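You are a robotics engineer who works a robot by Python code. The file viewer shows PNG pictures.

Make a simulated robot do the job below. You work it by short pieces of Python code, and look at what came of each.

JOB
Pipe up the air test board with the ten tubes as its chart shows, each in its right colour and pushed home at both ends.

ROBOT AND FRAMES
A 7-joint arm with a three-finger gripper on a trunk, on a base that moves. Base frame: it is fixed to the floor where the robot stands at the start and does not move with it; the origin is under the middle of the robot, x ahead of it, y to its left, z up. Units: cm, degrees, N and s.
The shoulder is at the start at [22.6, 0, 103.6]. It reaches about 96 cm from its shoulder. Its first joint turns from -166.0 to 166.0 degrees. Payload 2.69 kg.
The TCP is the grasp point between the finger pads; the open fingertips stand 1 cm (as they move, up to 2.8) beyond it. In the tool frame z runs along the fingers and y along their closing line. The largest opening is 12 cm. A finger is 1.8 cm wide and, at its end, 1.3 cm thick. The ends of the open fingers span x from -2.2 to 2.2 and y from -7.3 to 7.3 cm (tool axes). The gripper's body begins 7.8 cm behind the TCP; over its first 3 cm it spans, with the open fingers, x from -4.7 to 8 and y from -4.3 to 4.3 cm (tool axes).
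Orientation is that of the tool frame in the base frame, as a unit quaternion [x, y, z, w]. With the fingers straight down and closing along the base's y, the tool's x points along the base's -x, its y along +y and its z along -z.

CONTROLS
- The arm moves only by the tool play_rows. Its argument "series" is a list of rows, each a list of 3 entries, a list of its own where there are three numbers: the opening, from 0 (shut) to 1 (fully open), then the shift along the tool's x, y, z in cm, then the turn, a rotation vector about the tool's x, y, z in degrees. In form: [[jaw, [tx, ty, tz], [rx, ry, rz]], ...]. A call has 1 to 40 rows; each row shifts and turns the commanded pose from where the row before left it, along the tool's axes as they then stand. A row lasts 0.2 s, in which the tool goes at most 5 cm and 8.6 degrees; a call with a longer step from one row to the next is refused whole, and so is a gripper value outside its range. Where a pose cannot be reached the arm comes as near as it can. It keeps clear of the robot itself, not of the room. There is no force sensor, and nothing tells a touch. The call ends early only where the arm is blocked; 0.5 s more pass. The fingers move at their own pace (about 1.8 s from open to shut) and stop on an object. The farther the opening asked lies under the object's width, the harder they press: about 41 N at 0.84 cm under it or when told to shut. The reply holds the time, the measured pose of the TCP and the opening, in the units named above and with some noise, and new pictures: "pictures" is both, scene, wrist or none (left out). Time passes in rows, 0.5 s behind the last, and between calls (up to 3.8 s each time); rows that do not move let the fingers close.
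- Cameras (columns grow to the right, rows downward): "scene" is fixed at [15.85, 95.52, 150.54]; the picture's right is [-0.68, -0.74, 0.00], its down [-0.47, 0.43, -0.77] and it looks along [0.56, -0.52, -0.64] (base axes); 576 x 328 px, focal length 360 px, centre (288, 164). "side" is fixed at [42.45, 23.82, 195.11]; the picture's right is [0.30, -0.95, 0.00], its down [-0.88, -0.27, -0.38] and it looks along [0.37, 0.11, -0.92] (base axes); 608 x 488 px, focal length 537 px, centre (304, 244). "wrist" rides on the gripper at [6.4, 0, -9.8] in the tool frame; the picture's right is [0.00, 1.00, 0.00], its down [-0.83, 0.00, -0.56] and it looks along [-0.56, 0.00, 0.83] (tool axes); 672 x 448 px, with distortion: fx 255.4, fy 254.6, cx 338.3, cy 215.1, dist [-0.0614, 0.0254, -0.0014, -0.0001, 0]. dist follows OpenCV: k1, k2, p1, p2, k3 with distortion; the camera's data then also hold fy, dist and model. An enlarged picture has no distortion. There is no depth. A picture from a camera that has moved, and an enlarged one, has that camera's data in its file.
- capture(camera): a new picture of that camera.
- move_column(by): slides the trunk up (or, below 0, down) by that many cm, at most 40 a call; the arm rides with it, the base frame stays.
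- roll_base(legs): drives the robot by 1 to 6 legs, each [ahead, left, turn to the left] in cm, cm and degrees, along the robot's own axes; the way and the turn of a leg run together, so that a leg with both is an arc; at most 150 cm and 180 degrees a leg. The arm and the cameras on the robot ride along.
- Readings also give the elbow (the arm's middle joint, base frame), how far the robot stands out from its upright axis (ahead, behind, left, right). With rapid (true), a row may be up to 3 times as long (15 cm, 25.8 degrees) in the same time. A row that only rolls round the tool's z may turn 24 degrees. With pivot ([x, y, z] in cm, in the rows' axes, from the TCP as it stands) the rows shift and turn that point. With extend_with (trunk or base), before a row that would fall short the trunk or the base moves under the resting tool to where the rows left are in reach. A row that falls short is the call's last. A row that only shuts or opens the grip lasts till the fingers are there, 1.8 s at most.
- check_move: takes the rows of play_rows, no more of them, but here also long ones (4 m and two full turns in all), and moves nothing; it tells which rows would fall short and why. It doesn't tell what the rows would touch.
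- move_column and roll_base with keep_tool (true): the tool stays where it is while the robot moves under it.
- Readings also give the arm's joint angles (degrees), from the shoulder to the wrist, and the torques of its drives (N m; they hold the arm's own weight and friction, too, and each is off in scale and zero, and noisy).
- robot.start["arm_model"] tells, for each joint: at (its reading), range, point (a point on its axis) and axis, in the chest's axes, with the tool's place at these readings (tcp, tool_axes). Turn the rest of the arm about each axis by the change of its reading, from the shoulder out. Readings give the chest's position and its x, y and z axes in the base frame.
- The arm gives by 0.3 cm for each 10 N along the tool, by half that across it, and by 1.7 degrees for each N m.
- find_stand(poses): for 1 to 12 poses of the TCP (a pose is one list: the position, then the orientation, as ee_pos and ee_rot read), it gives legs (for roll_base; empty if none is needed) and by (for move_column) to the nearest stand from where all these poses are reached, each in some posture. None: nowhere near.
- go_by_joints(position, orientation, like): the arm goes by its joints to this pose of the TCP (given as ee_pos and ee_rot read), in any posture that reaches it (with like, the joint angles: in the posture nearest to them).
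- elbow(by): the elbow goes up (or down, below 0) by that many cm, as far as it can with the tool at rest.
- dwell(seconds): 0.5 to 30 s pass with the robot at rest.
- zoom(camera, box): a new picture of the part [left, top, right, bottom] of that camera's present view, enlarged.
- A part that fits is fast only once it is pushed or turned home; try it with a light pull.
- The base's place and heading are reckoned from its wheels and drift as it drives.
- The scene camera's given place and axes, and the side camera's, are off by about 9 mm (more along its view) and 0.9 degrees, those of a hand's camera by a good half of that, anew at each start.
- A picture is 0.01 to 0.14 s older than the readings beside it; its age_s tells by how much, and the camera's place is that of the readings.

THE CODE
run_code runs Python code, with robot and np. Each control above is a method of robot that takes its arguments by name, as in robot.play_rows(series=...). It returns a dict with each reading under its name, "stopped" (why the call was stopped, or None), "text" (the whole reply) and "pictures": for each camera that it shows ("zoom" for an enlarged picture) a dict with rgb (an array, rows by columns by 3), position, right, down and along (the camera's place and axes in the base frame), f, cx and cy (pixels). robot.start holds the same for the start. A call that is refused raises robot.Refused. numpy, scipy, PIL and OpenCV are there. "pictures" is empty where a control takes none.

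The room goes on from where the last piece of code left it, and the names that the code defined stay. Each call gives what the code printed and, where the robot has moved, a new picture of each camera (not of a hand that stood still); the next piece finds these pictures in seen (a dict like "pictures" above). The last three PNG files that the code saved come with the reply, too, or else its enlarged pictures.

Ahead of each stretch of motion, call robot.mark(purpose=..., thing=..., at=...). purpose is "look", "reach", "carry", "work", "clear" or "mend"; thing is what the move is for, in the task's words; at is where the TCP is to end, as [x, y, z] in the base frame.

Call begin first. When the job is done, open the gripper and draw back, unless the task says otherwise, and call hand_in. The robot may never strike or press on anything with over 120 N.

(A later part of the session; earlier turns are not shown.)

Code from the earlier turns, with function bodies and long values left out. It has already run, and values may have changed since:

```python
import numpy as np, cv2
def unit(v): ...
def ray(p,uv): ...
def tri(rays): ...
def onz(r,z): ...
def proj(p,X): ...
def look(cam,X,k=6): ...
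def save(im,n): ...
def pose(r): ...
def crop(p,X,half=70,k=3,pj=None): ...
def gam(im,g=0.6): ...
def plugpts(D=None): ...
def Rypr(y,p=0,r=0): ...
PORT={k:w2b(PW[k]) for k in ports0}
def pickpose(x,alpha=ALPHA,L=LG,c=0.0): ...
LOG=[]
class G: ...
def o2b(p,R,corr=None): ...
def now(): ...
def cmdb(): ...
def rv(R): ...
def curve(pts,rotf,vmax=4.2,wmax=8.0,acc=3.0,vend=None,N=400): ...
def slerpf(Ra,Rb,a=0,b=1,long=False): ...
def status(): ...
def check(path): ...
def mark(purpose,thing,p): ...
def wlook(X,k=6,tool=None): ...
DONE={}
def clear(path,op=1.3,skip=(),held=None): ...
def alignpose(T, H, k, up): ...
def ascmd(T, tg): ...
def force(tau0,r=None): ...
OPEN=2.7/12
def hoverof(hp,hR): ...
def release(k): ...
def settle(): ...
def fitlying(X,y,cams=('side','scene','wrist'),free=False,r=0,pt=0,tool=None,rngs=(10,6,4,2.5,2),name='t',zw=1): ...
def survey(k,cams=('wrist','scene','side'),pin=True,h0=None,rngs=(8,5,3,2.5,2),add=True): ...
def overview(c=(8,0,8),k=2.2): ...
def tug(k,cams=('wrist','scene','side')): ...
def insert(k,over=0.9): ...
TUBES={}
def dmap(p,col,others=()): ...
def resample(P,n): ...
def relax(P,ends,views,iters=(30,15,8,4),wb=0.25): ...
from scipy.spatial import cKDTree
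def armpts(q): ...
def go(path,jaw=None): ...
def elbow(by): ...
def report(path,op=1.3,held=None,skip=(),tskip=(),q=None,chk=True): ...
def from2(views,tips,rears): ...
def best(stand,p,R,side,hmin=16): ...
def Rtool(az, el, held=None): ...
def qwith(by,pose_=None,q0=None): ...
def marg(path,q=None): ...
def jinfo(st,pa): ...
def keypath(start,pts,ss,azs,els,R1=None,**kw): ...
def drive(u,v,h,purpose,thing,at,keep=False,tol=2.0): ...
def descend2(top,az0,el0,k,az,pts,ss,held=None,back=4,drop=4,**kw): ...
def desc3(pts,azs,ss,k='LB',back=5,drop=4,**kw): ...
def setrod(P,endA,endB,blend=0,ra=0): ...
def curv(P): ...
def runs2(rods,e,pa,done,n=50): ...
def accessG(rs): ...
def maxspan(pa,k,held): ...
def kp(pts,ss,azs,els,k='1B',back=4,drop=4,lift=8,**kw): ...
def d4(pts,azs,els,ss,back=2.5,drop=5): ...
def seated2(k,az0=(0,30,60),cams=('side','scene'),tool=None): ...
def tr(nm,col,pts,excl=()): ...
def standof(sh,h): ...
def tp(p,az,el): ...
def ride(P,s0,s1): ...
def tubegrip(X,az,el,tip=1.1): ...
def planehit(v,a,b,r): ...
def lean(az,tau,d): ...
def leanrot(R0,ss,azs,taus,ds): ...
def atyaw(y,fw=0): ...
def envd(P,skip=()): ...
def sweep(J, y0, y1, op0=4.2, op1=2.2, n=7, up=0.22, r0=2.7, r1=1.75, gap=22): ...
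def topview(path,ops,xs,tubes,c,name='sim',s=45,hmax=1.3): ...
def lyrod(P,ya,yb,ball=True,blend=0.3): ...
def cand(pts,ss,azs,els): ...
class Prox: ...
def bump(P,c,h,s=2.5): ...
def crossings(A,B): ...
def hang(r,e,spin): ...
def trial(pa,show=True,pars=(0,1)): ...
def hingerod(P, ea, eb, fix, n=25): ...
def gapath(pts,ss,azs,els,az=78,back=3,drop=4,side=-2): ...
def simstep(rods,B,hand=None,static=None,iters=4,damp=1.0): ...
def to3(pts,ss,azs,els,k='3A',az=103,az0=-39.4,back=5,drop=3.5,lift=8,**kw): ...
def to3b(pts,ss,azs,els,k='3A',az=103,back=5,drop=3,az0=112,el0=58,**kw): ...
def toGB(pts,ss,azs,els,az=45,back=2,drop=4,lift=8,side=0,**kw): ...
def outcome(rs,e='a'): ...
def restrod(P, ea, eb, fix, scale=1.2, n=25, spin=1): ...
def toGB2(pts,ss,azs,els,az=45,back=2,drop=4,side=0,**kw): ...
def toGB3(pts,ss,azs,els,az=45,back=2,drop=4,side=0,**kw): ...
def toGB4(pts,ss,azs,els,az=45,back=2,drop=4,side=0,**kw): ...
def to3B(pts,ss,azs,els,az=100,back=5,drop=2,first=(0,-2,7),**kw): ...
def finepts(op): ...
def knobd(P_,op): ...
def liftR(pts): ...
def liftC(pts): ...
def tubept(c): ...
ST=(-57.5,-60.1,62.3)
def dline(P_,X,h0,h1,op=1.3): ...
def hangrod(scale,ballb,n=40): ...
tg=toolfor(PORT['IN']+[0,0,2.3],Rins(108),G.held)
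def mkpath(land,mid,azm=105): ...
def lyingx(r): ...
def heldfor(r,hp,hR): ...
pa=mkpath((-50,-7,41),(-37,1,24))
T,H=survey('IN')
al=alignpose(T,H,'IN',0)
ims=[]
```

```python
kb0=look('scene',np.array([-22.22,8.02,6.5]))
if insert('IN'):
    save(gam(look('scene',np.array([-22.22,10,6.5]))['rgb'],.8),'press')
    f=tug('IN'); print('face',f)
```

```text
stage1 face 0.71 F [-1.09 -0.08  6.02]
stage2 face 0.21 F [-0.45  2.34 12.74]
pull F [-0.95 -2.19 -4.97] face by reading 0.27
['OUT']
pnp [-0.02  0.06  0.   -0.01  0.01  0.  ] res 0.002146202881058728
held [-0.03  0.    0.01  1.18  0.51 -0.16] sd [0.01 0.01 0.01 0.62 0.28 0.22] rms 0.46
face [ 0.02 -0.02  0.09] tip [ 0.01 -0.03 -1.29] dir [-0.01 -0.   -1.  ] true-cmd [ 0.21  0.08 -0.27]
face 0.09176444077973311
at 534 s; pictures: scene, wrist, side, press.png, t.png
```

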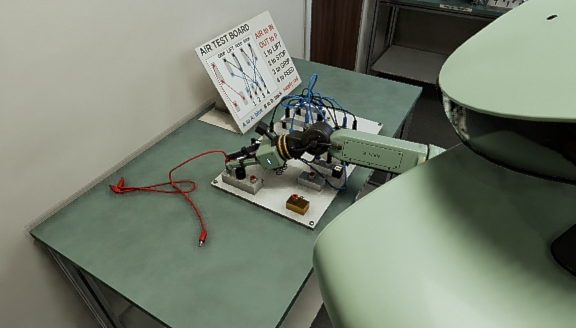

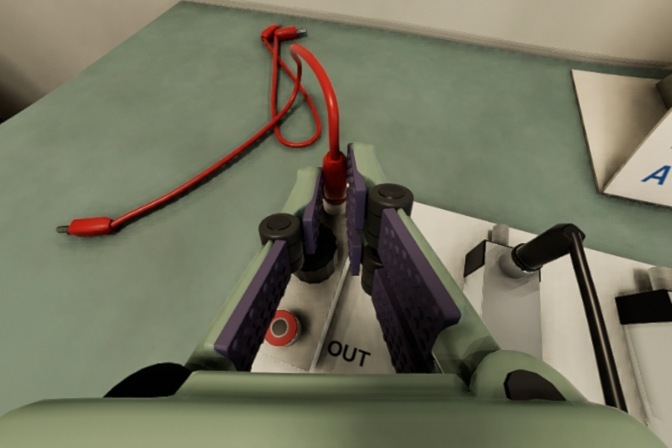

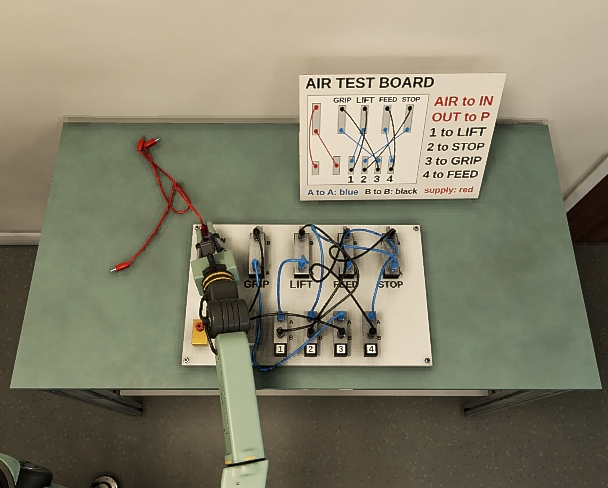

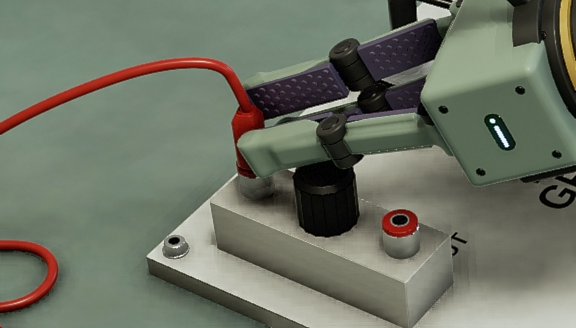

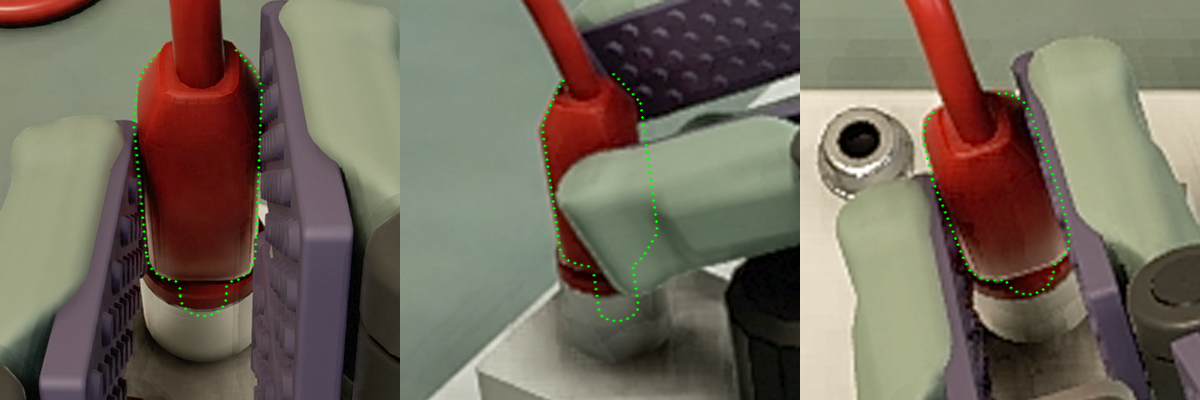

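```python
v=wlook(PORT['IN'],6,T); s_=look('scene',PORT['IN'])
save(np.hstack([gam(crop(v,PORT['IN']+[0,0,.3],120,2)['rgb'],.7),gam(crop(s_,PORT['IN']+[0,0,.3],60,4)['rgb'],.7),gam(crop(look('scene',PORT['GB']),PORT['GB']+[0,0,.3],60,4)['rgb'],.7)]),'a')
```

```text
at 534 s; pictures: a.png
```

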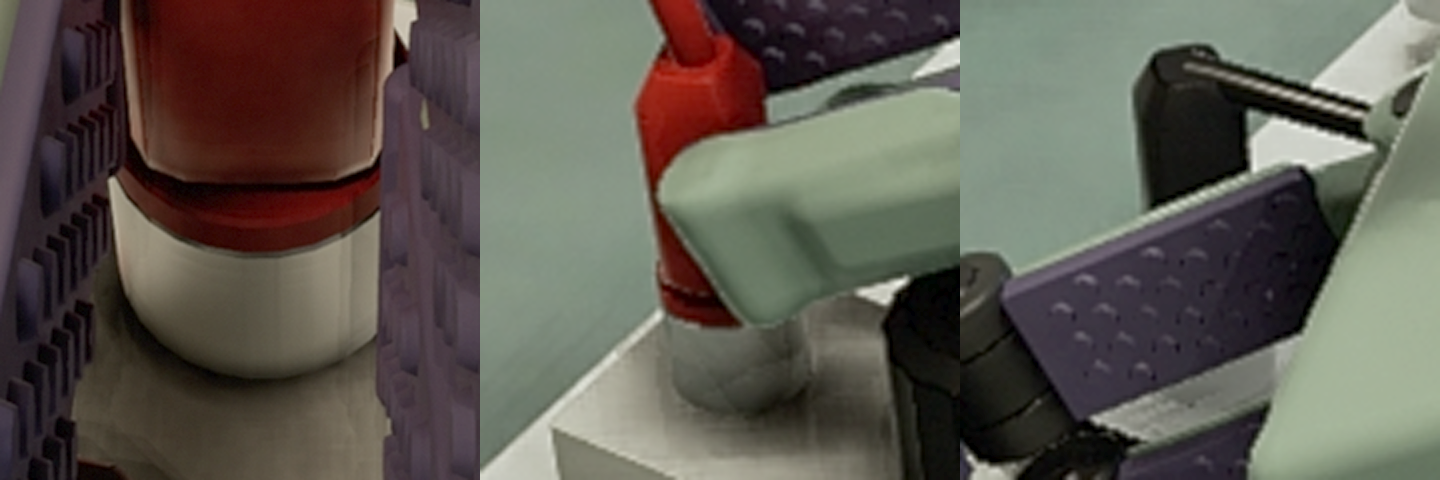

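```python
print(list(LOG[-1][1].keys()))
rows=[]
for i in range(2,len(LOG)):
    try:
        zc=[LOG[j][2][0][2] for j in (i-2,i-1,i)]; zm=[LOG[j][1]['ee_pos'][2] if 'ee_pos' in LOG[j][1] else pose(LOG[j][1])[0][2] for j in (i-2,i-1,i)]
    except Exception as e: continue
    if abs((zc[2]-zc[1])-1.2)<0.25 and abs((zc[0]-zc[1])-1.05)<0.25:
        z0=zc[2]-0.3; print(i,'stage1 %.2f stage2 %.2f pull %.2f'%tuple(z-z0 for z in zm),'cmd',np.round(np.array(zc)-z0,2))
from PIL import Image
im=np.array(Image.open('press.png')); save(cv2.resize(im[90:220,190:320],None,fx=4,fy=4,interpolation=cv2.INTER_CUBIC),'a')
```

```text
['stopped', 'text', 't', 'ee_pos', 'ee_rot', 'opening', 'joint angles', 'joint torques', 'elbow', "joints allow a turn about the tool's z of", 'trunk travel left (down, up)', 'robot x, y, heading', 'stands out', 'chest position', 'chest axes']
25 stage1 0.42 stage2 0.05 pull 0.01 cmd [ 0.15 -0.9   0.3 ]
33 stage1 0.52 stage2 0.08 pull 0.19 cmd [ 0.15 -0.9   0.3 ]
41 stage1 0.52 stage2 -0.06 pull 0.11 cmd [ 0.15 -0.9   0.3 ]
50 stage1 0.68 stage2 0.19 pull 0.29 cmd [ 0.15 -0.9   0.3 ]
63 stage1 0.49 stage2 -0.02 pull 0.04 cmd [ 0.15 -0.9   0.3 ]
71 stage1 0.38 stage2 0.01 pull 0.12 cmd [ 0.15 -0.9   0.3 ]
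80 stage1 0.42 stage2 -0.11 pull -0.10 cmd [ 0.15 -0.9   0.3 ]
89 stage1 0.56 stage2 0.13 pull 0.18 cmd [ 0.15 -0.9   0.3 ]
103 stage1 0.58 stage2 -0.10 pull -0.01 cmd [ 0.15 -0.9   0.3 ]
113 stage1 0.71 stage2 0.09 pull 0.24 cmd [ 0.15 -0.9   0.3 ]
133 stage1 0.52 stage2 0.05 pull 0.08 cmd [ 0.15 -0.9   0.3 ]
143 stage1 0.67 stage2 -0.04 pull -0.05 cmd [ 0.15 -0.9   0.3 ]
156 stage1 0.75 stage2 0.16 pull 0.15 cmd [ 0.15 -0.9   0.3 ]
167 stage1 0.67 stage2 0.01 pull 0.09 cmd [ 0.15 -0.9   0.3 ]
183 stage1 0.65 stage2 0.15 pull 0.21 cmd [ 0.15 -0.9   0.3 ]
at 534 s; pictures: a.png
```

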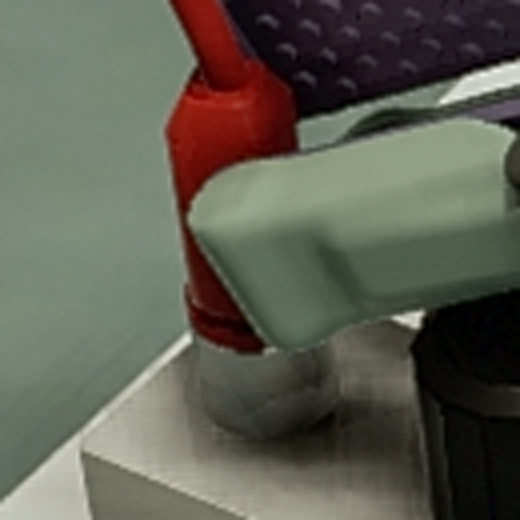

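```python
P2=o2b(*pose(LOG[-2][1])); P3=o2b(*pose(LOG[-1][1])); off=T[0]-P3[0]; print(off)
print('knob at press',knobd((P2[0]+off,P2[1]),1.31),'at pull',knobd(T,1.31), 'rot diff',rv(P3[1].T@P2[1]))
a=seated2('IN',az0=(108,),cams=('side','scene','wrist'),tool=T); save(a,'a')
for k in ('GA','LB','LA','1A','1B'): _=seated2(k)
```

```text
[ 0.13 -0.07  2.24]
knob at press 1.63 at pull 1.65 rot diff [-0.19  1.72 -0.32]
IN face 0.03 az 15 tilt [0.4 1. ] rms 0.43
GA face 0.01 az 59 tilt [0.1 1.3] rms 0.4
LB face -0.01 az 35 tilt [2.9 1.2] rms 0.36
LA face 0.05 az 44 tilt [-2.5 -0.3] rms 0.41
1A face -0.02 az 20 tilt [-0.  -1.1] rms 0.39
1B face 0.02 az 35 tilt [ 0.5 -0.2] rms 0.33
at 534 s; pictures: a.png
```

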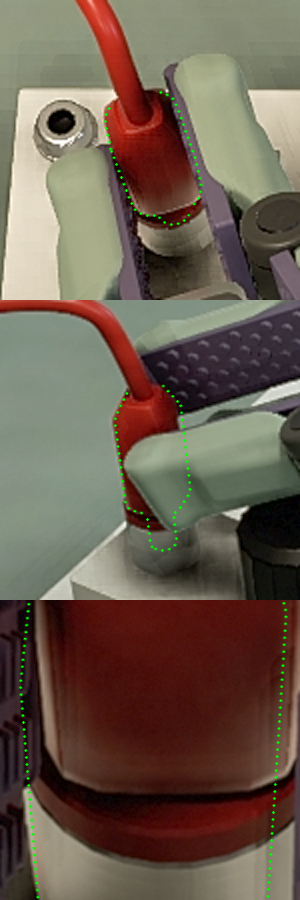

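```python
T=G.T; off=T[0]-P3[0]; print(off)
print('knob at press',knobd((P2[0]+off,P2[1]),1.31),'at pull',knobd(T,1.31))
a=seated2('IN',az0=(108,),cams=('side','scene','wrist'),tool=T); _=seated2('IN',az0=(108,),tool=T)
ims=[]
for k in ('IN','GA','1A'):
    ims.append(gam(crop(look('scene',PORT[k]),PORT[k]+[0,0,.3],40,5)['rgb'],.55))
ims2=[]
for k in ('IN','GA','1A'):
    ims2.append(gam(crop(look('side',PORT[k]),PORT[k]+[0,0,.3],40,5)['rgb'],.55))
save(np.vstack([np.hstack(ims),np.hstack(ims2)]),'a')
```

```text
[ 0.03  0.02 -0.18]
knob at press 0.33 at pull 0.43
IN face 0.07 az 17 tilt [0.  0.8] rms 0.51
IN face -0.0 az 21 tilt [-0.5  1.1] rms 0.43
at 534 s; pictures: a.png
```

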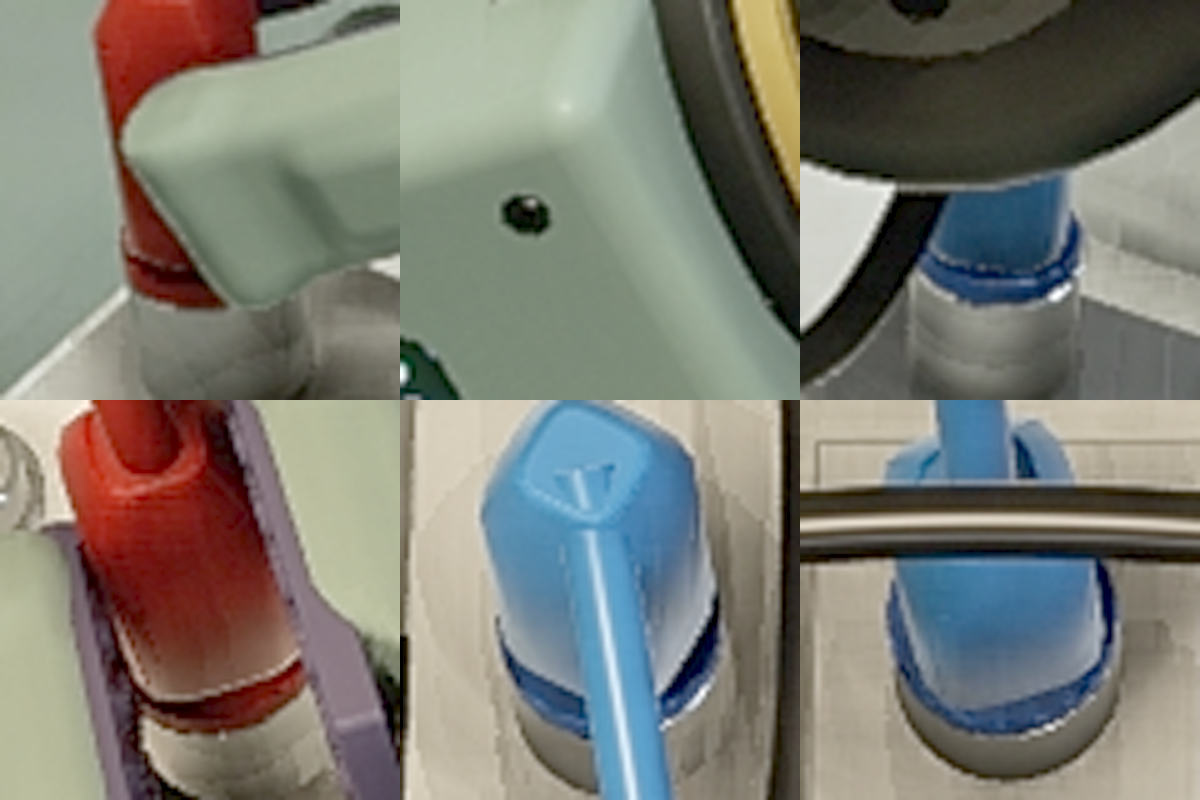

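```python
keep=G.last
for i in [25,33,41,50,63,71,80,89,103,113,133,143,156,167,183]:
    t0=np.array(LOG[i-3][1]['joint torques']); out=[]
    for j in (i-2,i-1,i):
        G.last=LOG[j][1]; out.append(round(float(force(t0)[2]),1))
    print(i,out,'open',round(LOG[i][1]['opening'],2))
G.last=keep; print(len(LOG))
```

```text
25 [6.9, 14.0, -4.6] open 1.31
33 [10.0, 22.4, -5.0] open 1.29
41 [5.5, 12.3, -6.9] open 1.33
50 [6.9, 17.8, -7.5] open 1.37
63 [5.4, 12.2, -8.6] open 1.28
71 [8.5, 20.2, -6.9] open 1.27
80 [5.3, 9.3, -6.0] open 1.31
89 [9.1, 17.8, -2.9] open 1.27
103 [4.3, 10.8, -9.4] open 1.34
113 [8.6, 19.8, -8.0] open 1.3
133 [8.2, 15.1, -4.7] open 1.37
143 [5.7, 13.3, -4.8] open 1.36
156 [6.2, 13.5, -2.5] open 1.3
167 [6.3, 14.4, -6.1] open 1.35
183 [6.0, 12.7, -5.0] open 1.31
184
at 534 s; pictures: none, as the robot has not moved
```

```python
DONE['IN']='R2'
va=look('side',np.array([-36.5,38,0.6]),6); vb=look('scene',np.array([-36.5,38,0.6]),6); vc=wlook(np.array([-36.5,38,0.6]),5,T)
save(gam(va['rgb'],.8),'a'); save(gam(vb['rgb'],.8),'b'); save(gam(vc['rgb'],.8),'c')
```

```text
at 534 s; pictures: a.png, b.png, c.png
```

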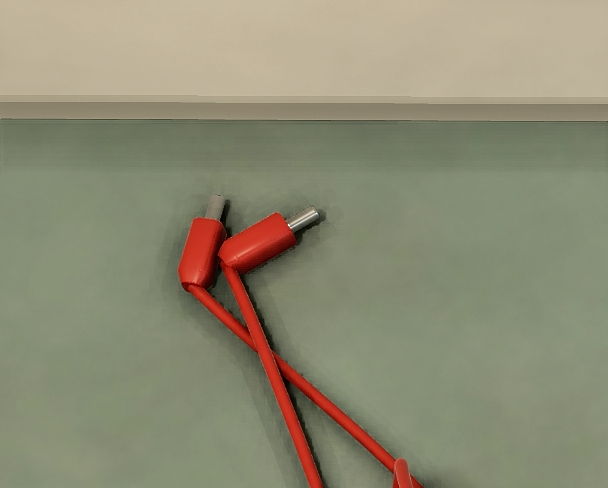

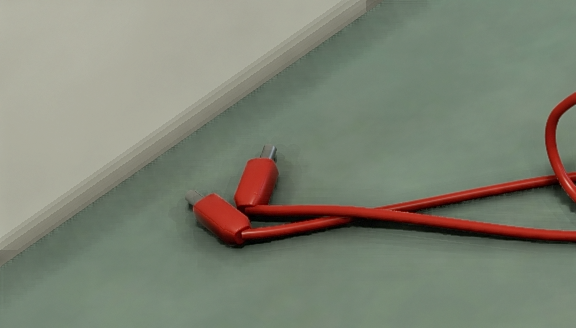

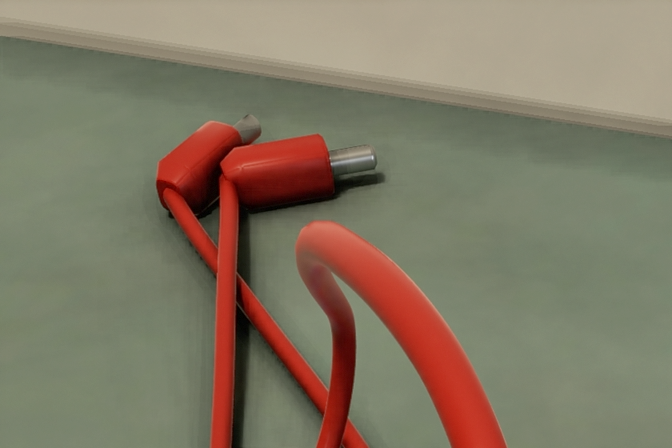

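```python
xA0=from2([va,vb],[(317,212),(270,146)],[(226,260),(246,205)])
xB0=from2([va,vb],[(219,195),(189,196)],[(191,285),(243,236)])
xA=fitlying(xA0[:3],xA0[3],cams=('side','scene'),tool=T,free=True,name='a',rngs=(5,3,2.5,2),pt=xA0[4])
xB=fitlying(xB0[:3],xB0[3],cams=('side','scene'),tool=T,free=True,name='b',rngs=(5,3,2.5,2),pt=xB0[4])
vs2=look('side',np.array([-34,22,1.]),3); vc2=look('scene',np.array([-34,22,1.]),3.2)
save(np.hstack([gam(vs2['rgb'],.8),cv2.copyMakeBorder(gam(vc2['rgb'],.8),0,160,0,0,0)]),'c')
```

```text
len 4.2 [0.07 0.07 0.05 0.05] [-37.18  38.79   0.76  35.38   1.68   0.  ]
len 4.45 [0.02 0.02 0.04 0.04] [-40.46  38.99   0.53  82.16   1.15   0.  ]
plug [-37.33  38.83   0.55  37.84   2.77   8.6 ] hand off [0. 0. 0.] sd [0.01 0.02 0.02 0.5  0.74 1.18] rms 0.37
plug [-40.44  38.83   0.64  82.42   1.03   9.05] hand off [0. 0. 0.] sd [0.01 0.02 0.01 0.21 0.46 1.  ] rms 0.41
at 534 s; pictures: a.png, b.png, c.png
```

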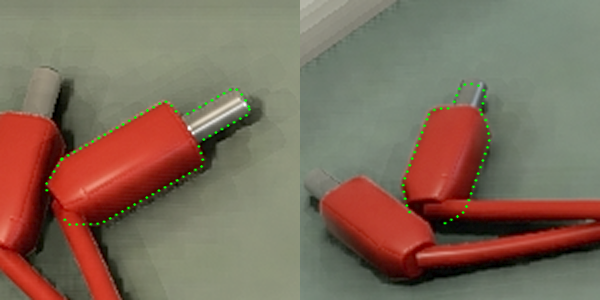

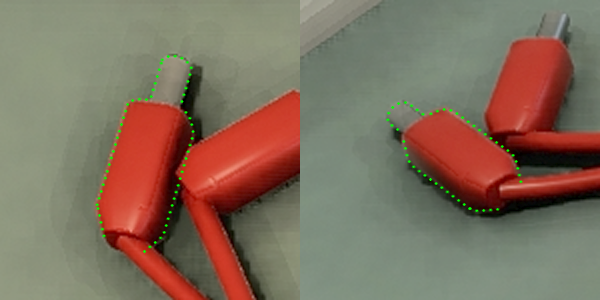

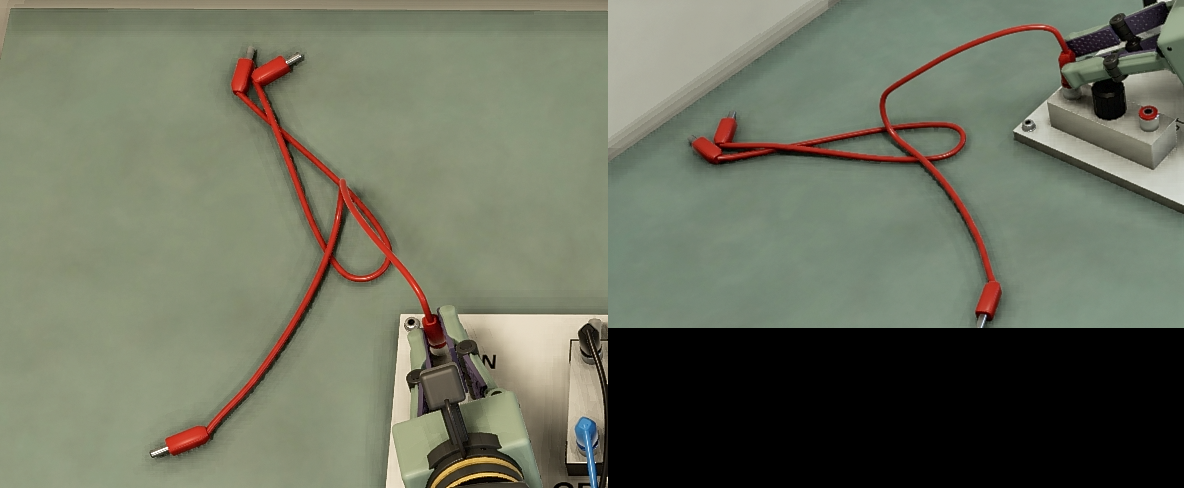

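```python
xA=np.array([-37.25,38.8,0.65,36.,0,0]); xB=np.array([-40.45,38.85,0.65,82.4,0,0])
uv=[(257,82),(270,112),(290,160),(310,215),(330,258),(345,274),(362,279),(380,270),(390,250),(380,225),(360,200),(335,178),(300,147),(268,120),(238,93)]
hh=[.65,.8,.6,.3,.3,.3,.3,.3,.3,.3,.3,.3,.3,.3,.65]
P1=np.array([onz(ray(vs2,q),h) for q,h in zip(uv,hh)]); P1[0]=xA[:3]-Rypr(xA[3])[:,0]*3; P1[-1]=xB[:3]-Rypr(xB[3])[:,0]*3; P1=resample(P1,36)
print('R1 len',np.linalg.norm(np.diff(P1,axis=0),axis=1).sum())
xD0=from2([vs2,vc2],[(150,455),(372,330)],[(208,431),(385,282)])
xD=fitlying(xD0[:3],xD0[3],cams=('side','scene'),tool=T,name='a')
JD=xD[:3]-Rypr(xD[3])[:,0]*3; aIN=PORT['IN']+[0,0,3]
K,e=tri([ray(vs2,(343,181)),ray(vc2,(884-608,98))]); print(K,e)
P0=resample(np.array([aIN,aIN+[0,0,2],aIN+[-1.5,3,3],K+[1,-3,2],K,K+[-.5,-2,-3],(-33,22,2),(-37,15,.8),JD]),36)
P2,c_=relax(P0,((aIN,np.array([0,0,1.])),(JD,unit(P0[-2]-JD))),[(p,dmap(p,'R',[P1])) for p in (vs2,vc2)],iters=(16,8,5,3)); print(c_); print(P2[::2].round(1).tolist())
ims=[]
for v in (vs2,vc2):
    im=gam(v['rgb'],.8).copy()
    for P,col in ((P1,(0,255,0)),(P2,(255,255,0))):
        for q in proj(v,P): cv2.circle(im,tuple(q.round().astype(int)),2,col,-1)
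    ims.append(im)
save(np.hstack([ims[0],cv2.copyMakeBorder(ims[1],0,160,0,0,0)]),'c')
for al in (24,28,31):
    hp,hR=pickpose(xA,al,1.85); print(al,best(ST,hp,hR,1),best(ST,hoverof(hp,hR),hR,1),clear([(hp+Rypr(36)[:,0]*3,hR)],4.0,('table',)))
```

```text
R1 len 43.73516014659588
len 4.46 [0.03 0.03 0.08 0.08] [ -42.36    5.22    0.85 -152.96   -0.66    0.  ]
plug [ -42.37    5.24    0.85 -156.27   -0.03   -0.04] hand off [0. 0. 0.] sd [0.01 0.01 0.   0.18 0.1  0.1 ] rms 0.5
[-30.62  25.79   4.17] [0.037297378877853817, 0.037297378877855135]
3.177375758602012
[[-22.2, 12.0, 8.9], [-22.6, 12.7, 11.1], [-24.0, 14.6, 11.8], [-25.6, 16.5, 11.3], [-26.9, 18.4, 10.3], [-28.1, 20.2, 9.1], [-29.3, 22.0, 7.8], [-30.2, 23.9, 6.3], [-30.9, 25.3, 4.4], [-31.3, 25.2, 2.0], [-31.7, 23.3, 0.5], [-32.3, 20.8, 0.2], [-33.0, 18.4, 0.4], [-33.9, 16.1, 0.6], [-35.0, 13.8, 0.6], [-36.2, 11.6, 0.6], [-37.7, 9.6, 0.7], [-39.2, 7.6, 0.8]]
24 -3 -1 [(2.22, 'wall')]
28 7 9 [(2.28, 'wall')]
31 13 14 [(2.32, 'wall')]
at 534 s; pictures: a.png, c.png
```

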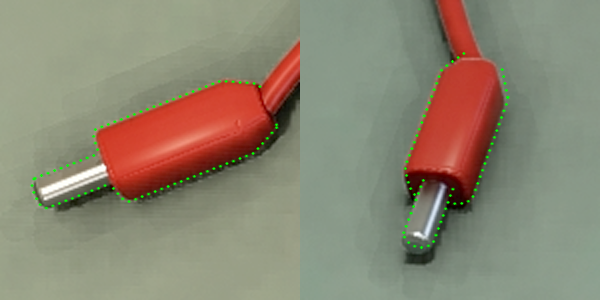

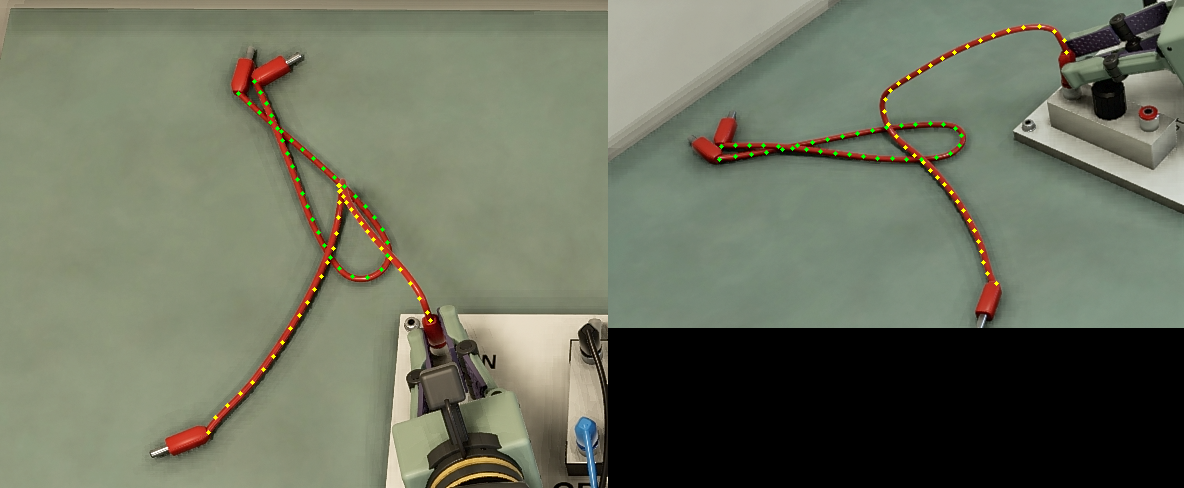

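```python
for P_ in [(-41,36,10),(-43,34,18),(-45,31,26),(-47,27,34),(-49,20,42),(-50,10,48),(-48,-5,48)]:
    print(P_)
    for az in (216,190,160,130,110):
        print('   ',az,[(el,best(ST,np.array(P_,float),Rtool(az,el),1)) for el in (120,105,90,75,60,45)])
```

```text
(-41, 36, 10)
    216 [(120, 16), (105, -99), (90, -99), (75, -99), (60, -99), (45, -99)]
    190 [(120, -99), (105, -99), (90, -99), (75, -99), (60, -99), (45, -99)]
    160 [(120, -99), (105, -99), (90, -99), (75, -99), (60, -99), (45, -99)]
    130 [(120, -99), (105, -99), (90, -99), (75, -99), (60, 21), (45, 27)]
    110 [(120, -99), (105, -99), (90, -99), (75, 2), (60, 28), (45, 26)]
(-43, 34, 18)
    216 [(120, 18), (105, -99), (90, -99), (75, -99), (60, -99), (45, -99)]
    190 [(120, -99), (105, -99), (90, -99), (75, -99), (60, -99), (45, -99)]
    160 [(120, -99), (105, -99), (90, -99), (75, -99), (60, -99), (45, -9)]
    130 [(120, -99), (105, -99), (90, -99), (75, -99), (60, 25), (45, 28)]
    110 [(120, -99), (105, -99), (90, -99), (75, 6), (60, 28), (45, 28)]
(-45, 31, 26)
    216 [(120, 12), (105, -99), (90, -99), (75, -99), (60, -99), (45, -99)]
    190 [(120, -99), (105, -99), (90, -99), (75, -99), (60, -99), (45, -99)]
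    160 [(120, -99), (105, -99), (90, -99), (75, -99), (60, -99), (45, 9)]
    130 [(120, -99), (105, -99), (90, -99), (75, -1), (60, 24), (45, 30)]
    110 [(120, -99), (105, -99), (90, -99), (75, 10), (60, 24), (45, 29)]
(-47, 27, 34)
    216 [(120, 5), (105, -99), (90, -99), (75, -99), (60, -99), (45, -99)]
    190 [(120, -99), (105, -99), (90, -99), (75, -99), (60, -99), (45, -99)]
    160 [(120, -99), (105, -99), (90, -99), (75, -99), (60, 0), (45, 17)]
    130 [(120, -99), (105, -99), (90, -99), (75, 2), (60, 17), (45, 27)]
    110 [(120, -99), (105, -99), (90, -99), (75, 8), (60, 17), (45, 27)]
(-49, 20, 42)
    216 [(120, -2), (105, -4), (90, -99), (75, -99), (60, -99), (45, -99)]
    190 [(120, -5), (105, -99), (90, -99), (75, -99), (60, -99), (45, -99)]
    160 [(120, -99), (105, -99), (90, -99), (75, -7), (60, 6), (45, 16)]
    130 [(120, -99), (105, -99), (90, -99), (75, 1), (60, 11), (45, 21)]
    110 [(120, -99), (105, -99), (90, -99), (75, 1), (60, 10), (45, 20)]
(-50, 10, 48)
    216 [(120, -10), (105, -11), (90, -12), (75, -99), (60, -99), (45, -99)]
    190 [(120, -15), (105, -14), (90, -12), (75, -10), (60, -5), (45, 1)]
    160 [(120, -99), (105, -17), (90, -12), (75, -5), (60, 3), (45, 13)]
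    130 [(120, -99), (105, -99), (90, -12), (75, -3), (60, 6), (45, 15)]
    110 [(120, -99), (105, -99), (90, -12), (75, -3), (60, 4), (45, 12)]
(-48, -5, 48)
    216 [(120, -13), (105, -12), (90, -10), (75, -8), (60, -6), (45, -3)]
    190 [(120, -18), (105, -16), (90, -10), (75, -5), (60, 1), (45, 9)]
    160 [(120, -23), (105, -18), (90, -10), (75, -2), (60, 6), (45, 17)]
    130 [(120, -26), (105, -18), (90, -10), (75, -1), (60, 6), (45, 16)]
    110 [(120, -26), (105, -18), (90, -10), (75, -3), (60, 4), (45, 11)]
at 534 s; pictures: none, as the robot has not moved
```

```python
TUBES['R2']=P2.copy()
st0=cmdb(); p0,R0=st0; AL,LL=31,1.85
hp,hR=pickpose(xA,AL,LL); ax=Rypr(xA[3])[:,0]
hov=(hp+ax*2.6-hR[:,2]*2.6+[0,0,0.4],hR); print(hp,hov[0],best(ST,*hov,1),best(ST,hp+ax*2.6+[0,0,.3],hR,1))
b=p0-R0[:,2]*3.5+[0,0,1.5]
for pts,ss,azs,els in [([b,(-24,2,20),(-36,8,22),(-40,24,16),hov[0]+[-1.5,-3,3],hov[0]],[0,.06,.3,.55,.72,1],[108,108,150,200,216,216],[29,29,62,105,121,121]),
                      ([b,(-24,3,19),(-35,10,20),(-40,25,15),hov[0]+[-1.5,-3,3],hov[0]],[0,.06,.3,.55,.7,1],[108,108,155,205,216,216],[29,29,65,110,121,121])]:
    pa=keypath(st0,pts,ss,azs,els,R1=hR); report(pa,2.7,skip=('IN',)); marg(pa); print([knobd(P_,2.7) for P_ in pa[:6]])
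```

```text
[-39.29  37.32   3.54] [-38.27  38.06   6.17] 6 0
rows 30 every row is in reach
 env 0.6knob 0.5knob 2.7 4.5 5.8 6.8 7.8 8.6 9.5 10.3 11.2 12.0 12.7 13.3 13.9 14.4 15.1 15.3 15.4 15.5 14.7 13.8 12.8 11.4 9.7 7.9 6.0 4.2 3.0 2.6
 tubes 1.0R2 1.5R2 3.3 4.7 5.7 6.5 6.6 7.5 8.4 8.9 9.4 9.7 9.9 10.1 10.2 10.2 10.3 10.4 10.4 10.3 10.1 9.5 8.9 8.4 8.2 8.5 9.5 10.6 11.4 11.7
 arm to tubes 3.9 env (8.9, '1B') margin 8.0 q end [ -12.   98. -105.   34. -102.   79. -106.] elbow 26
 arm to tubes 3.9 env (8.9, '1B') margin 1.0 q end [ -11.   95.  -94.   34. -113.   82. -107.] elbow 25
    [80.  8. 42. 26. 62. 16. 66.] end [ -12.   98. -105.   34. -102.   79. -106.] [73. 26.] lowest elbow 19
    [81. 24. 53. 26. 49.  1. 65.] end [ -11.   95.  -94.   34. -113.   82. -107.] [84. 25.] lowest elbow 19
[0.86, 1.1, 2.71, 4.5, 5.81, 6.91]
rows 30 every row is in reach
 env 0.6knob 0.5knob 2.5 4.1 5.2 6.1 6.8 7.5 8.1 8.8 9.4 10.1 10.8 11.4 12.0 12.6 13.3 13.4 13.7 14.2 13.9 13.1 12.2 10.9 9.4 7.7 5.9 4.1 3.0 2.6
 tubes 1.0R2 1.4R2 3.1 4.2 4.9 5.4 5.5 6.3 6.7 7.0 7.3 7.5 7.7 7.9 8.0 8.1 8.3 8.5 8.7 8.9 8.9 8.5 8.2 7.9 7.9 8.4 9.5 10.7 11.4 11.7
 arm to tubes 3.9 env (8.9, '1B') margin 9.0 q end [ -12.   98. -105.   34. -103.   79. -106.] elbow 26
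 arm to tubes 3.9 env (8.9, '1B') margin 2.0 q end [ -11.   95.  -94.   34. -114.   82. -107.] elbow 25
    [81.  9. 42. 27. 61. 17. 66.] end [ -12.   98. -105.   34. -103.   79. -106.] [73. 26.] lowest elbow 19
    [81. 25. 53. 27. 49.  2. 65.] end [ -11.   95.  -94.   34. -114.   82. -107.] [85. 25.] lowest elbow 19
[0.86, 1.1, 2.57, 4.13, 5.25, 6.15]
at 534 s; pictures: scene, wrist, side
```

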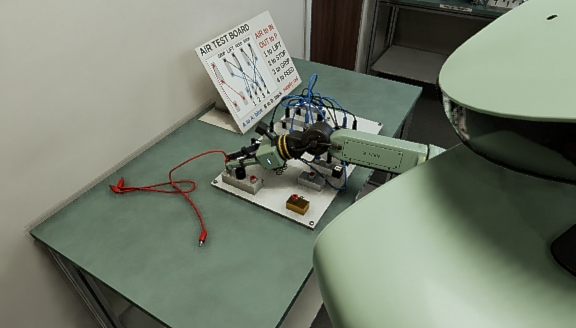

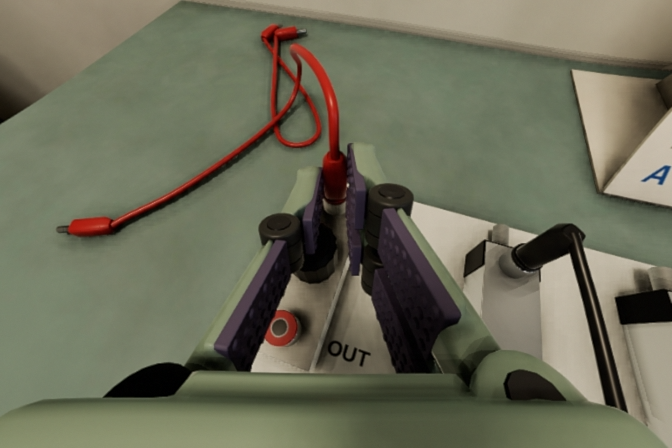

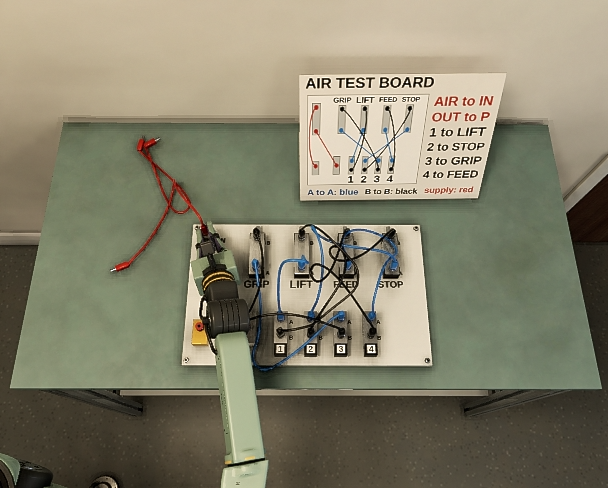

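```python
release('IN'); status()
_=seated2('IN',az0=(108,)); save(np.hstack([gam(crop(look('scene',PORT['IN']),PORT['IN']+[0,0,.6],60,4)['rgb'],.6),gam(crop(look('side',PORT['IN']),PORT['IN']+[0,0,.6],60,4)['rgb'],.6)]),'a')
pts=[b,(-24,3,19),(-35,10,20),(-40,25,15),hov[0]+[-1.5,-3,3],hov[0]]
for ss,azs,els in [([0,.06,.3,.55,.7,1],[108,108,155,205,216,216],[29,29,65,110,121,121]),([0,.06,.3,.55,.75,1],[108,108,160,208,216,216],[29,29,58,100,119,121]),([0,.06,.3,.5,.75,1],[108,108,165,205,216,216],[29,29,55,90,118,121])]:
    pa=keypath(st0,pts,ss,azs,els,R1=hR); print(len(pa),check(pa)); marg(pa)
```

```text
t 534.9 tcp [-21.24   9.45   8.94] err [0.24 0.1  0.17] [-0.14  0.25  0.32] open 2.71 q [ 79.  85. -91. 116. -79.  29. -17.] tau [ 0.92 12.26  8.3   2.06  0.29 -1.71 -0.14] stop None
IN face -0.06 az 25 tilt [-1.8  1. ] rms 0.4
30 every row is in reach
    [81.  9. 42. 27. 61. 17. 66.] end [ -12.   98. -105.   34. -103.   79. -106.] [73. 26.] lowest elbow 19
    [81. 25. 53. 27. 48.  2. 65.] end [ -12.   95.  -94.   34. -114.   82. -107.] [85. 25.] lowest elbow 19
30 every row is in reach
    [81. 12. 44. 27. 60. 15. 66.] end [ -12.   98. -103.   34. -104.   80. -106.] [75. 26.] lowest elbow 19
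    [81. 26. 54. 27. 48.  3. 65.] end [ -12.   95.  -93.   34. -114.   82. -107.] [85. 25.] lowest elbow 19
30 every row is in reach
    [81. 13. 44. 27. 59. 14. 66.] end [ -12.   98. -103.   34. -105.   80. -106.] [76. 26.] lowest elbow 19
    [81. 26. 54. 27. 48.  3. 65.] end [ -12.   95.  -93.   34. -115.   83. -107.] [86. 25.] lowest elbow 19
at 535 s; pictures: scene, wrist, side, a.png
```

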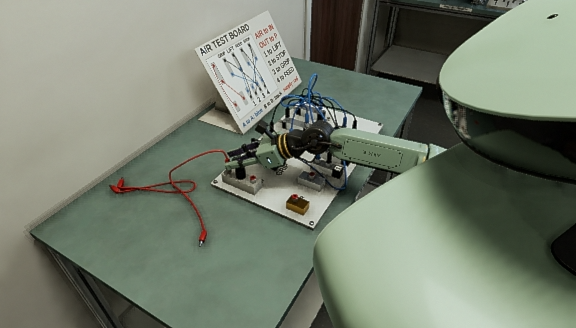

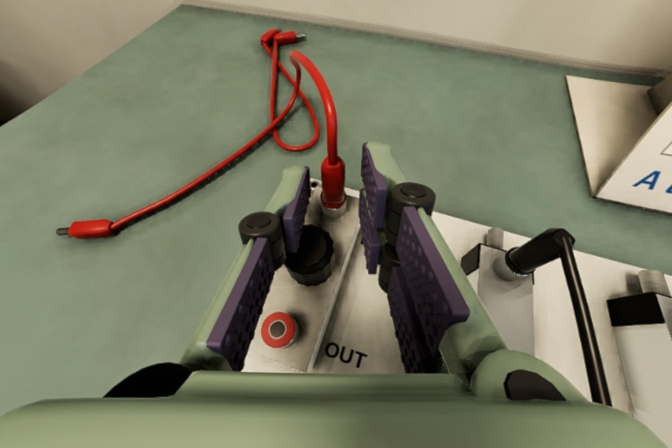

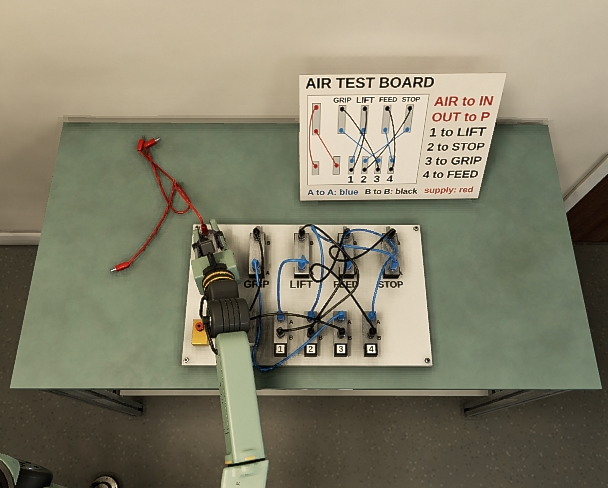

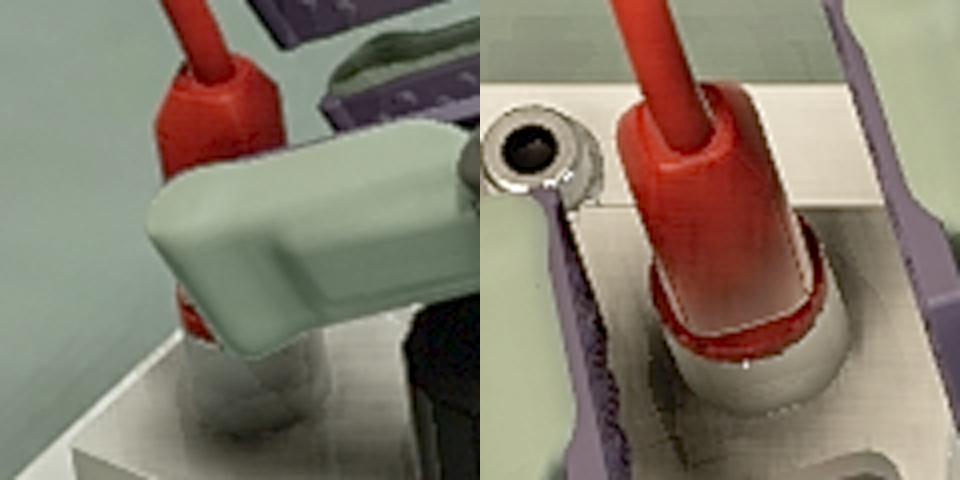

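```python
pa=keypath(st0,pts,[0,.06,.3,.55,.75,1],[108,108,160,208,216,216],[29,29,58,100,119,121],R1=hR)
report(pa,2.7,skip=('IN',),chk=False)
G.thing='red tube (OUT to P)'; mark('reach',G.thing,hp)
go(pa,np.r_[[OPEN]*20,[2.2/12]*(len(pa)+1-20)])
T=settle(); x=fitlying(xA[:3],xA[3],cams=('side','scene','wrist'),tool=T,free=True,rngs=(6,4,2.5,2))
```

```text
rows 30 
 env 0.6knob 0.5knob 2.5 4.1 5.2 6.1 6.8 7.5 8.2 8.9 9.6 10.3 11.1 11.7 12.3 12.9 13.4 13.6 13.9 14.5 13.9 13.0 12.0 10.9 9.4 7.7 5.9 4.1 3.0 2.6
 tubes 1.0R2 1.4R2 3.1 4.1 4.8 5.0 4.2 4.5 6.6 7.0 7.4 7.8 8.0 8.2 8.4 8.5 8.7 8.9 9.0 9.1 8.9 8.5 8.1 7.9 7.9 8.5 9.5 10.7 11.4 11.7
 arm to tubes 3.9 env (8.9, '1B') margin 12.0 q end [ -12.   98. -103.   34. -104.   80. -106.] elbow 26
 arm to tubes 3.9 env (8.9, '1B') margin 3.0 q end [ -12.   95.  -93.   34. -114.   82. -107.] elbow 25
t 541.2 tcp [-38.2   38.04   6.3 ] err [ 0.07 -0.02  0.13] [-0.36  0.29  0.02] open 2.21 q [ -13.   98. -103.   31. -104.   80. -108.] tau [ 0.64 25.14  3.87 -0.86 -0.88 -0.2  -0.14] stop None
swivel, elbow h [76. 26.]
plug [-37.28  38.79   0.65  36.07   0.27 -12.03] hand off [-0.05  0.03  0.  ] sd [0.01 0.02 0.02 0.13 0.3  1.04] rms 0.46
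at 541 s; pictures: scene, wrist, side, t.png
```

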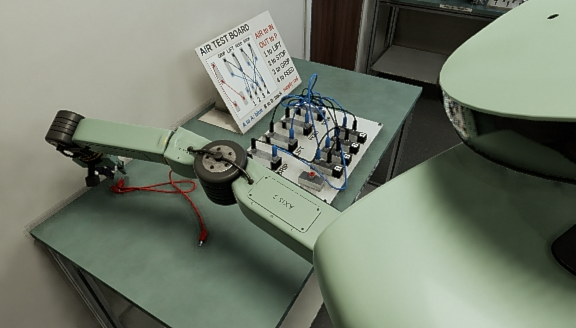

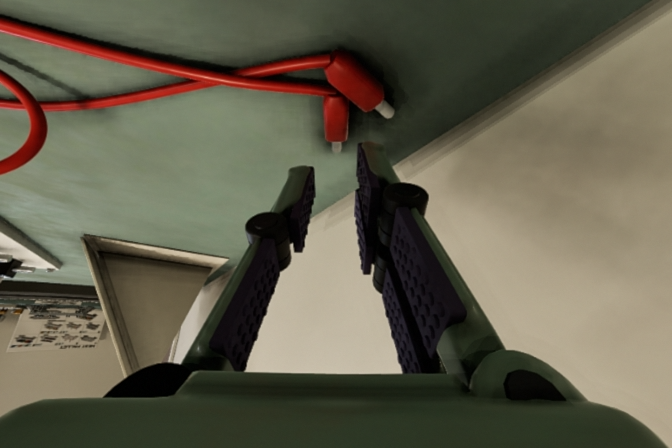

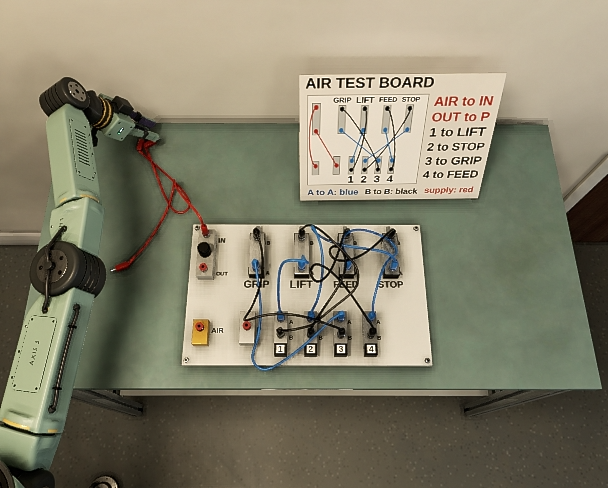

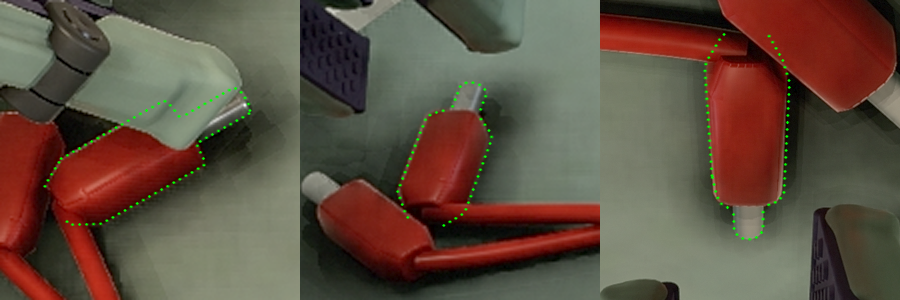

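```python
xA=np.r_[x[:2],0.65,x[3],0,0]; hp,hR=pickpose(xA,AL,LL,0.0); ax=Rypr(xA[3])[:,0]
tg_,tR=ascmd(G.T,(hp,hR)); st0=cmdb(); up=np.array([0,0,.25])
pa=curve([st0[0],tg_+ax*2.75+up+[0,0,.5],tg_+ax*2.7+up,tg_+ax*2.0+up,tg_+up-ax*0.05],slerpf(st0[1],tR,0,0.4),vmax=0.7,acc=2,wmax=6)
print([np.round([(p-tg_)@ax,(p-tg_)[2]],2).tolist() for p,R in pa],check(pa))
Bp=np.vstack(plugpts()[:2])@Rypr(xB[3]).T+xB[:3]; tB=cKDTree(Bp); dd=G.T[0]-st0[0]
print([round(tB.query(finepts(2.2)@R.T+p+dd)[0].min(),2) for p,R in pa])
```

```text
[[1.44, 2.49], [1.74, 2.09], [2.11, 1.55], [2.46, 0.99], [2.56, 0.39], [1.92, 0.26], [1.27, 0.25], [0.61, 0.25], [0.11, 0.25], [-0.05, 0.25]] every row is in reach
[np.float64(1.42), np.float64(1.27), np.float64(1.0), np.float64(0.97), np.float64(0.76), np.float64(0.32), np.float64(0.03), np.float64(0.04), np.float64(0.05), np.float64(0.05)]
at 541 s; pictures: scene, wrist, side
```

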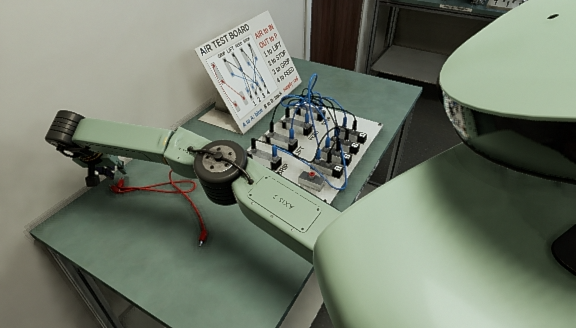

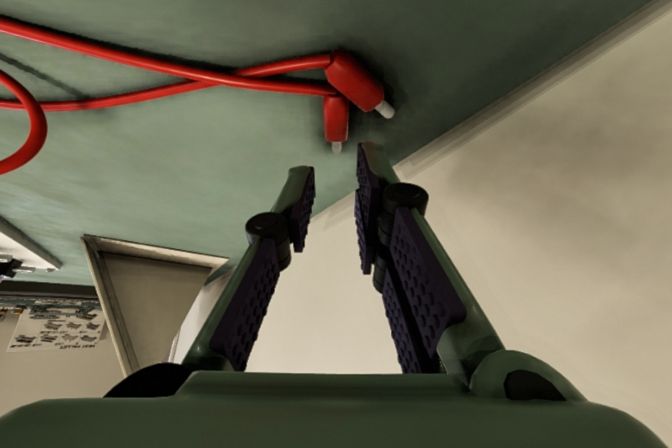

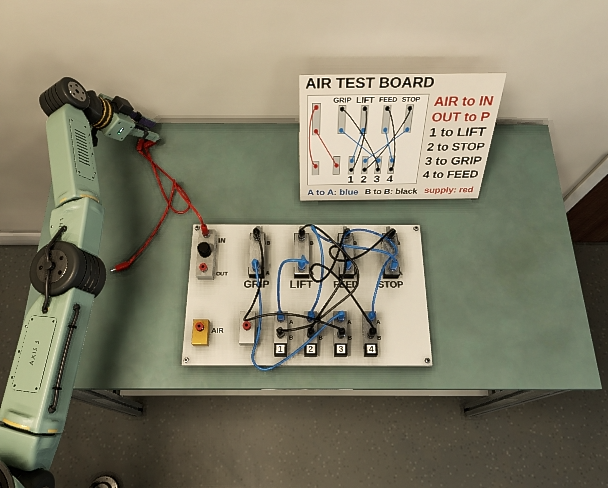

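```python
mark('reach',G.thing,hp); go(pa)
T=settle(); x=fitlying(xA[:3],xA[3],cams=('side','scene','wrist'),tool=T,free=True,rngs=(8,6,4,2.5,2))
save(gam(wlook(xA[:3]-ax*2,2.6,T)['rgb'],.7),'a')
```

```text
t 543.7 tcp [-39.22  37.26   3.89] err [0.16 0.04 0.09] [-0.28  0.35  0.11] open 2.21 q [ -10.   97. -104.   41. -105.   79. -101.] tau [-0.09 23.78  4.94 -0.98 -0.78 -0.05 -0.25] stop None
swivel, elbow h [74. 25.]
plug [-37.3   38.69   0.71  36.61  -0.3    6.17] hand off [ 0.05  0.04 -0.01] sd [0.01 0.02 0.02 0.18 0.35 1.08] rms 0.47
at 544 s; pictures: scene, wrist, side, t.png, a.png
```

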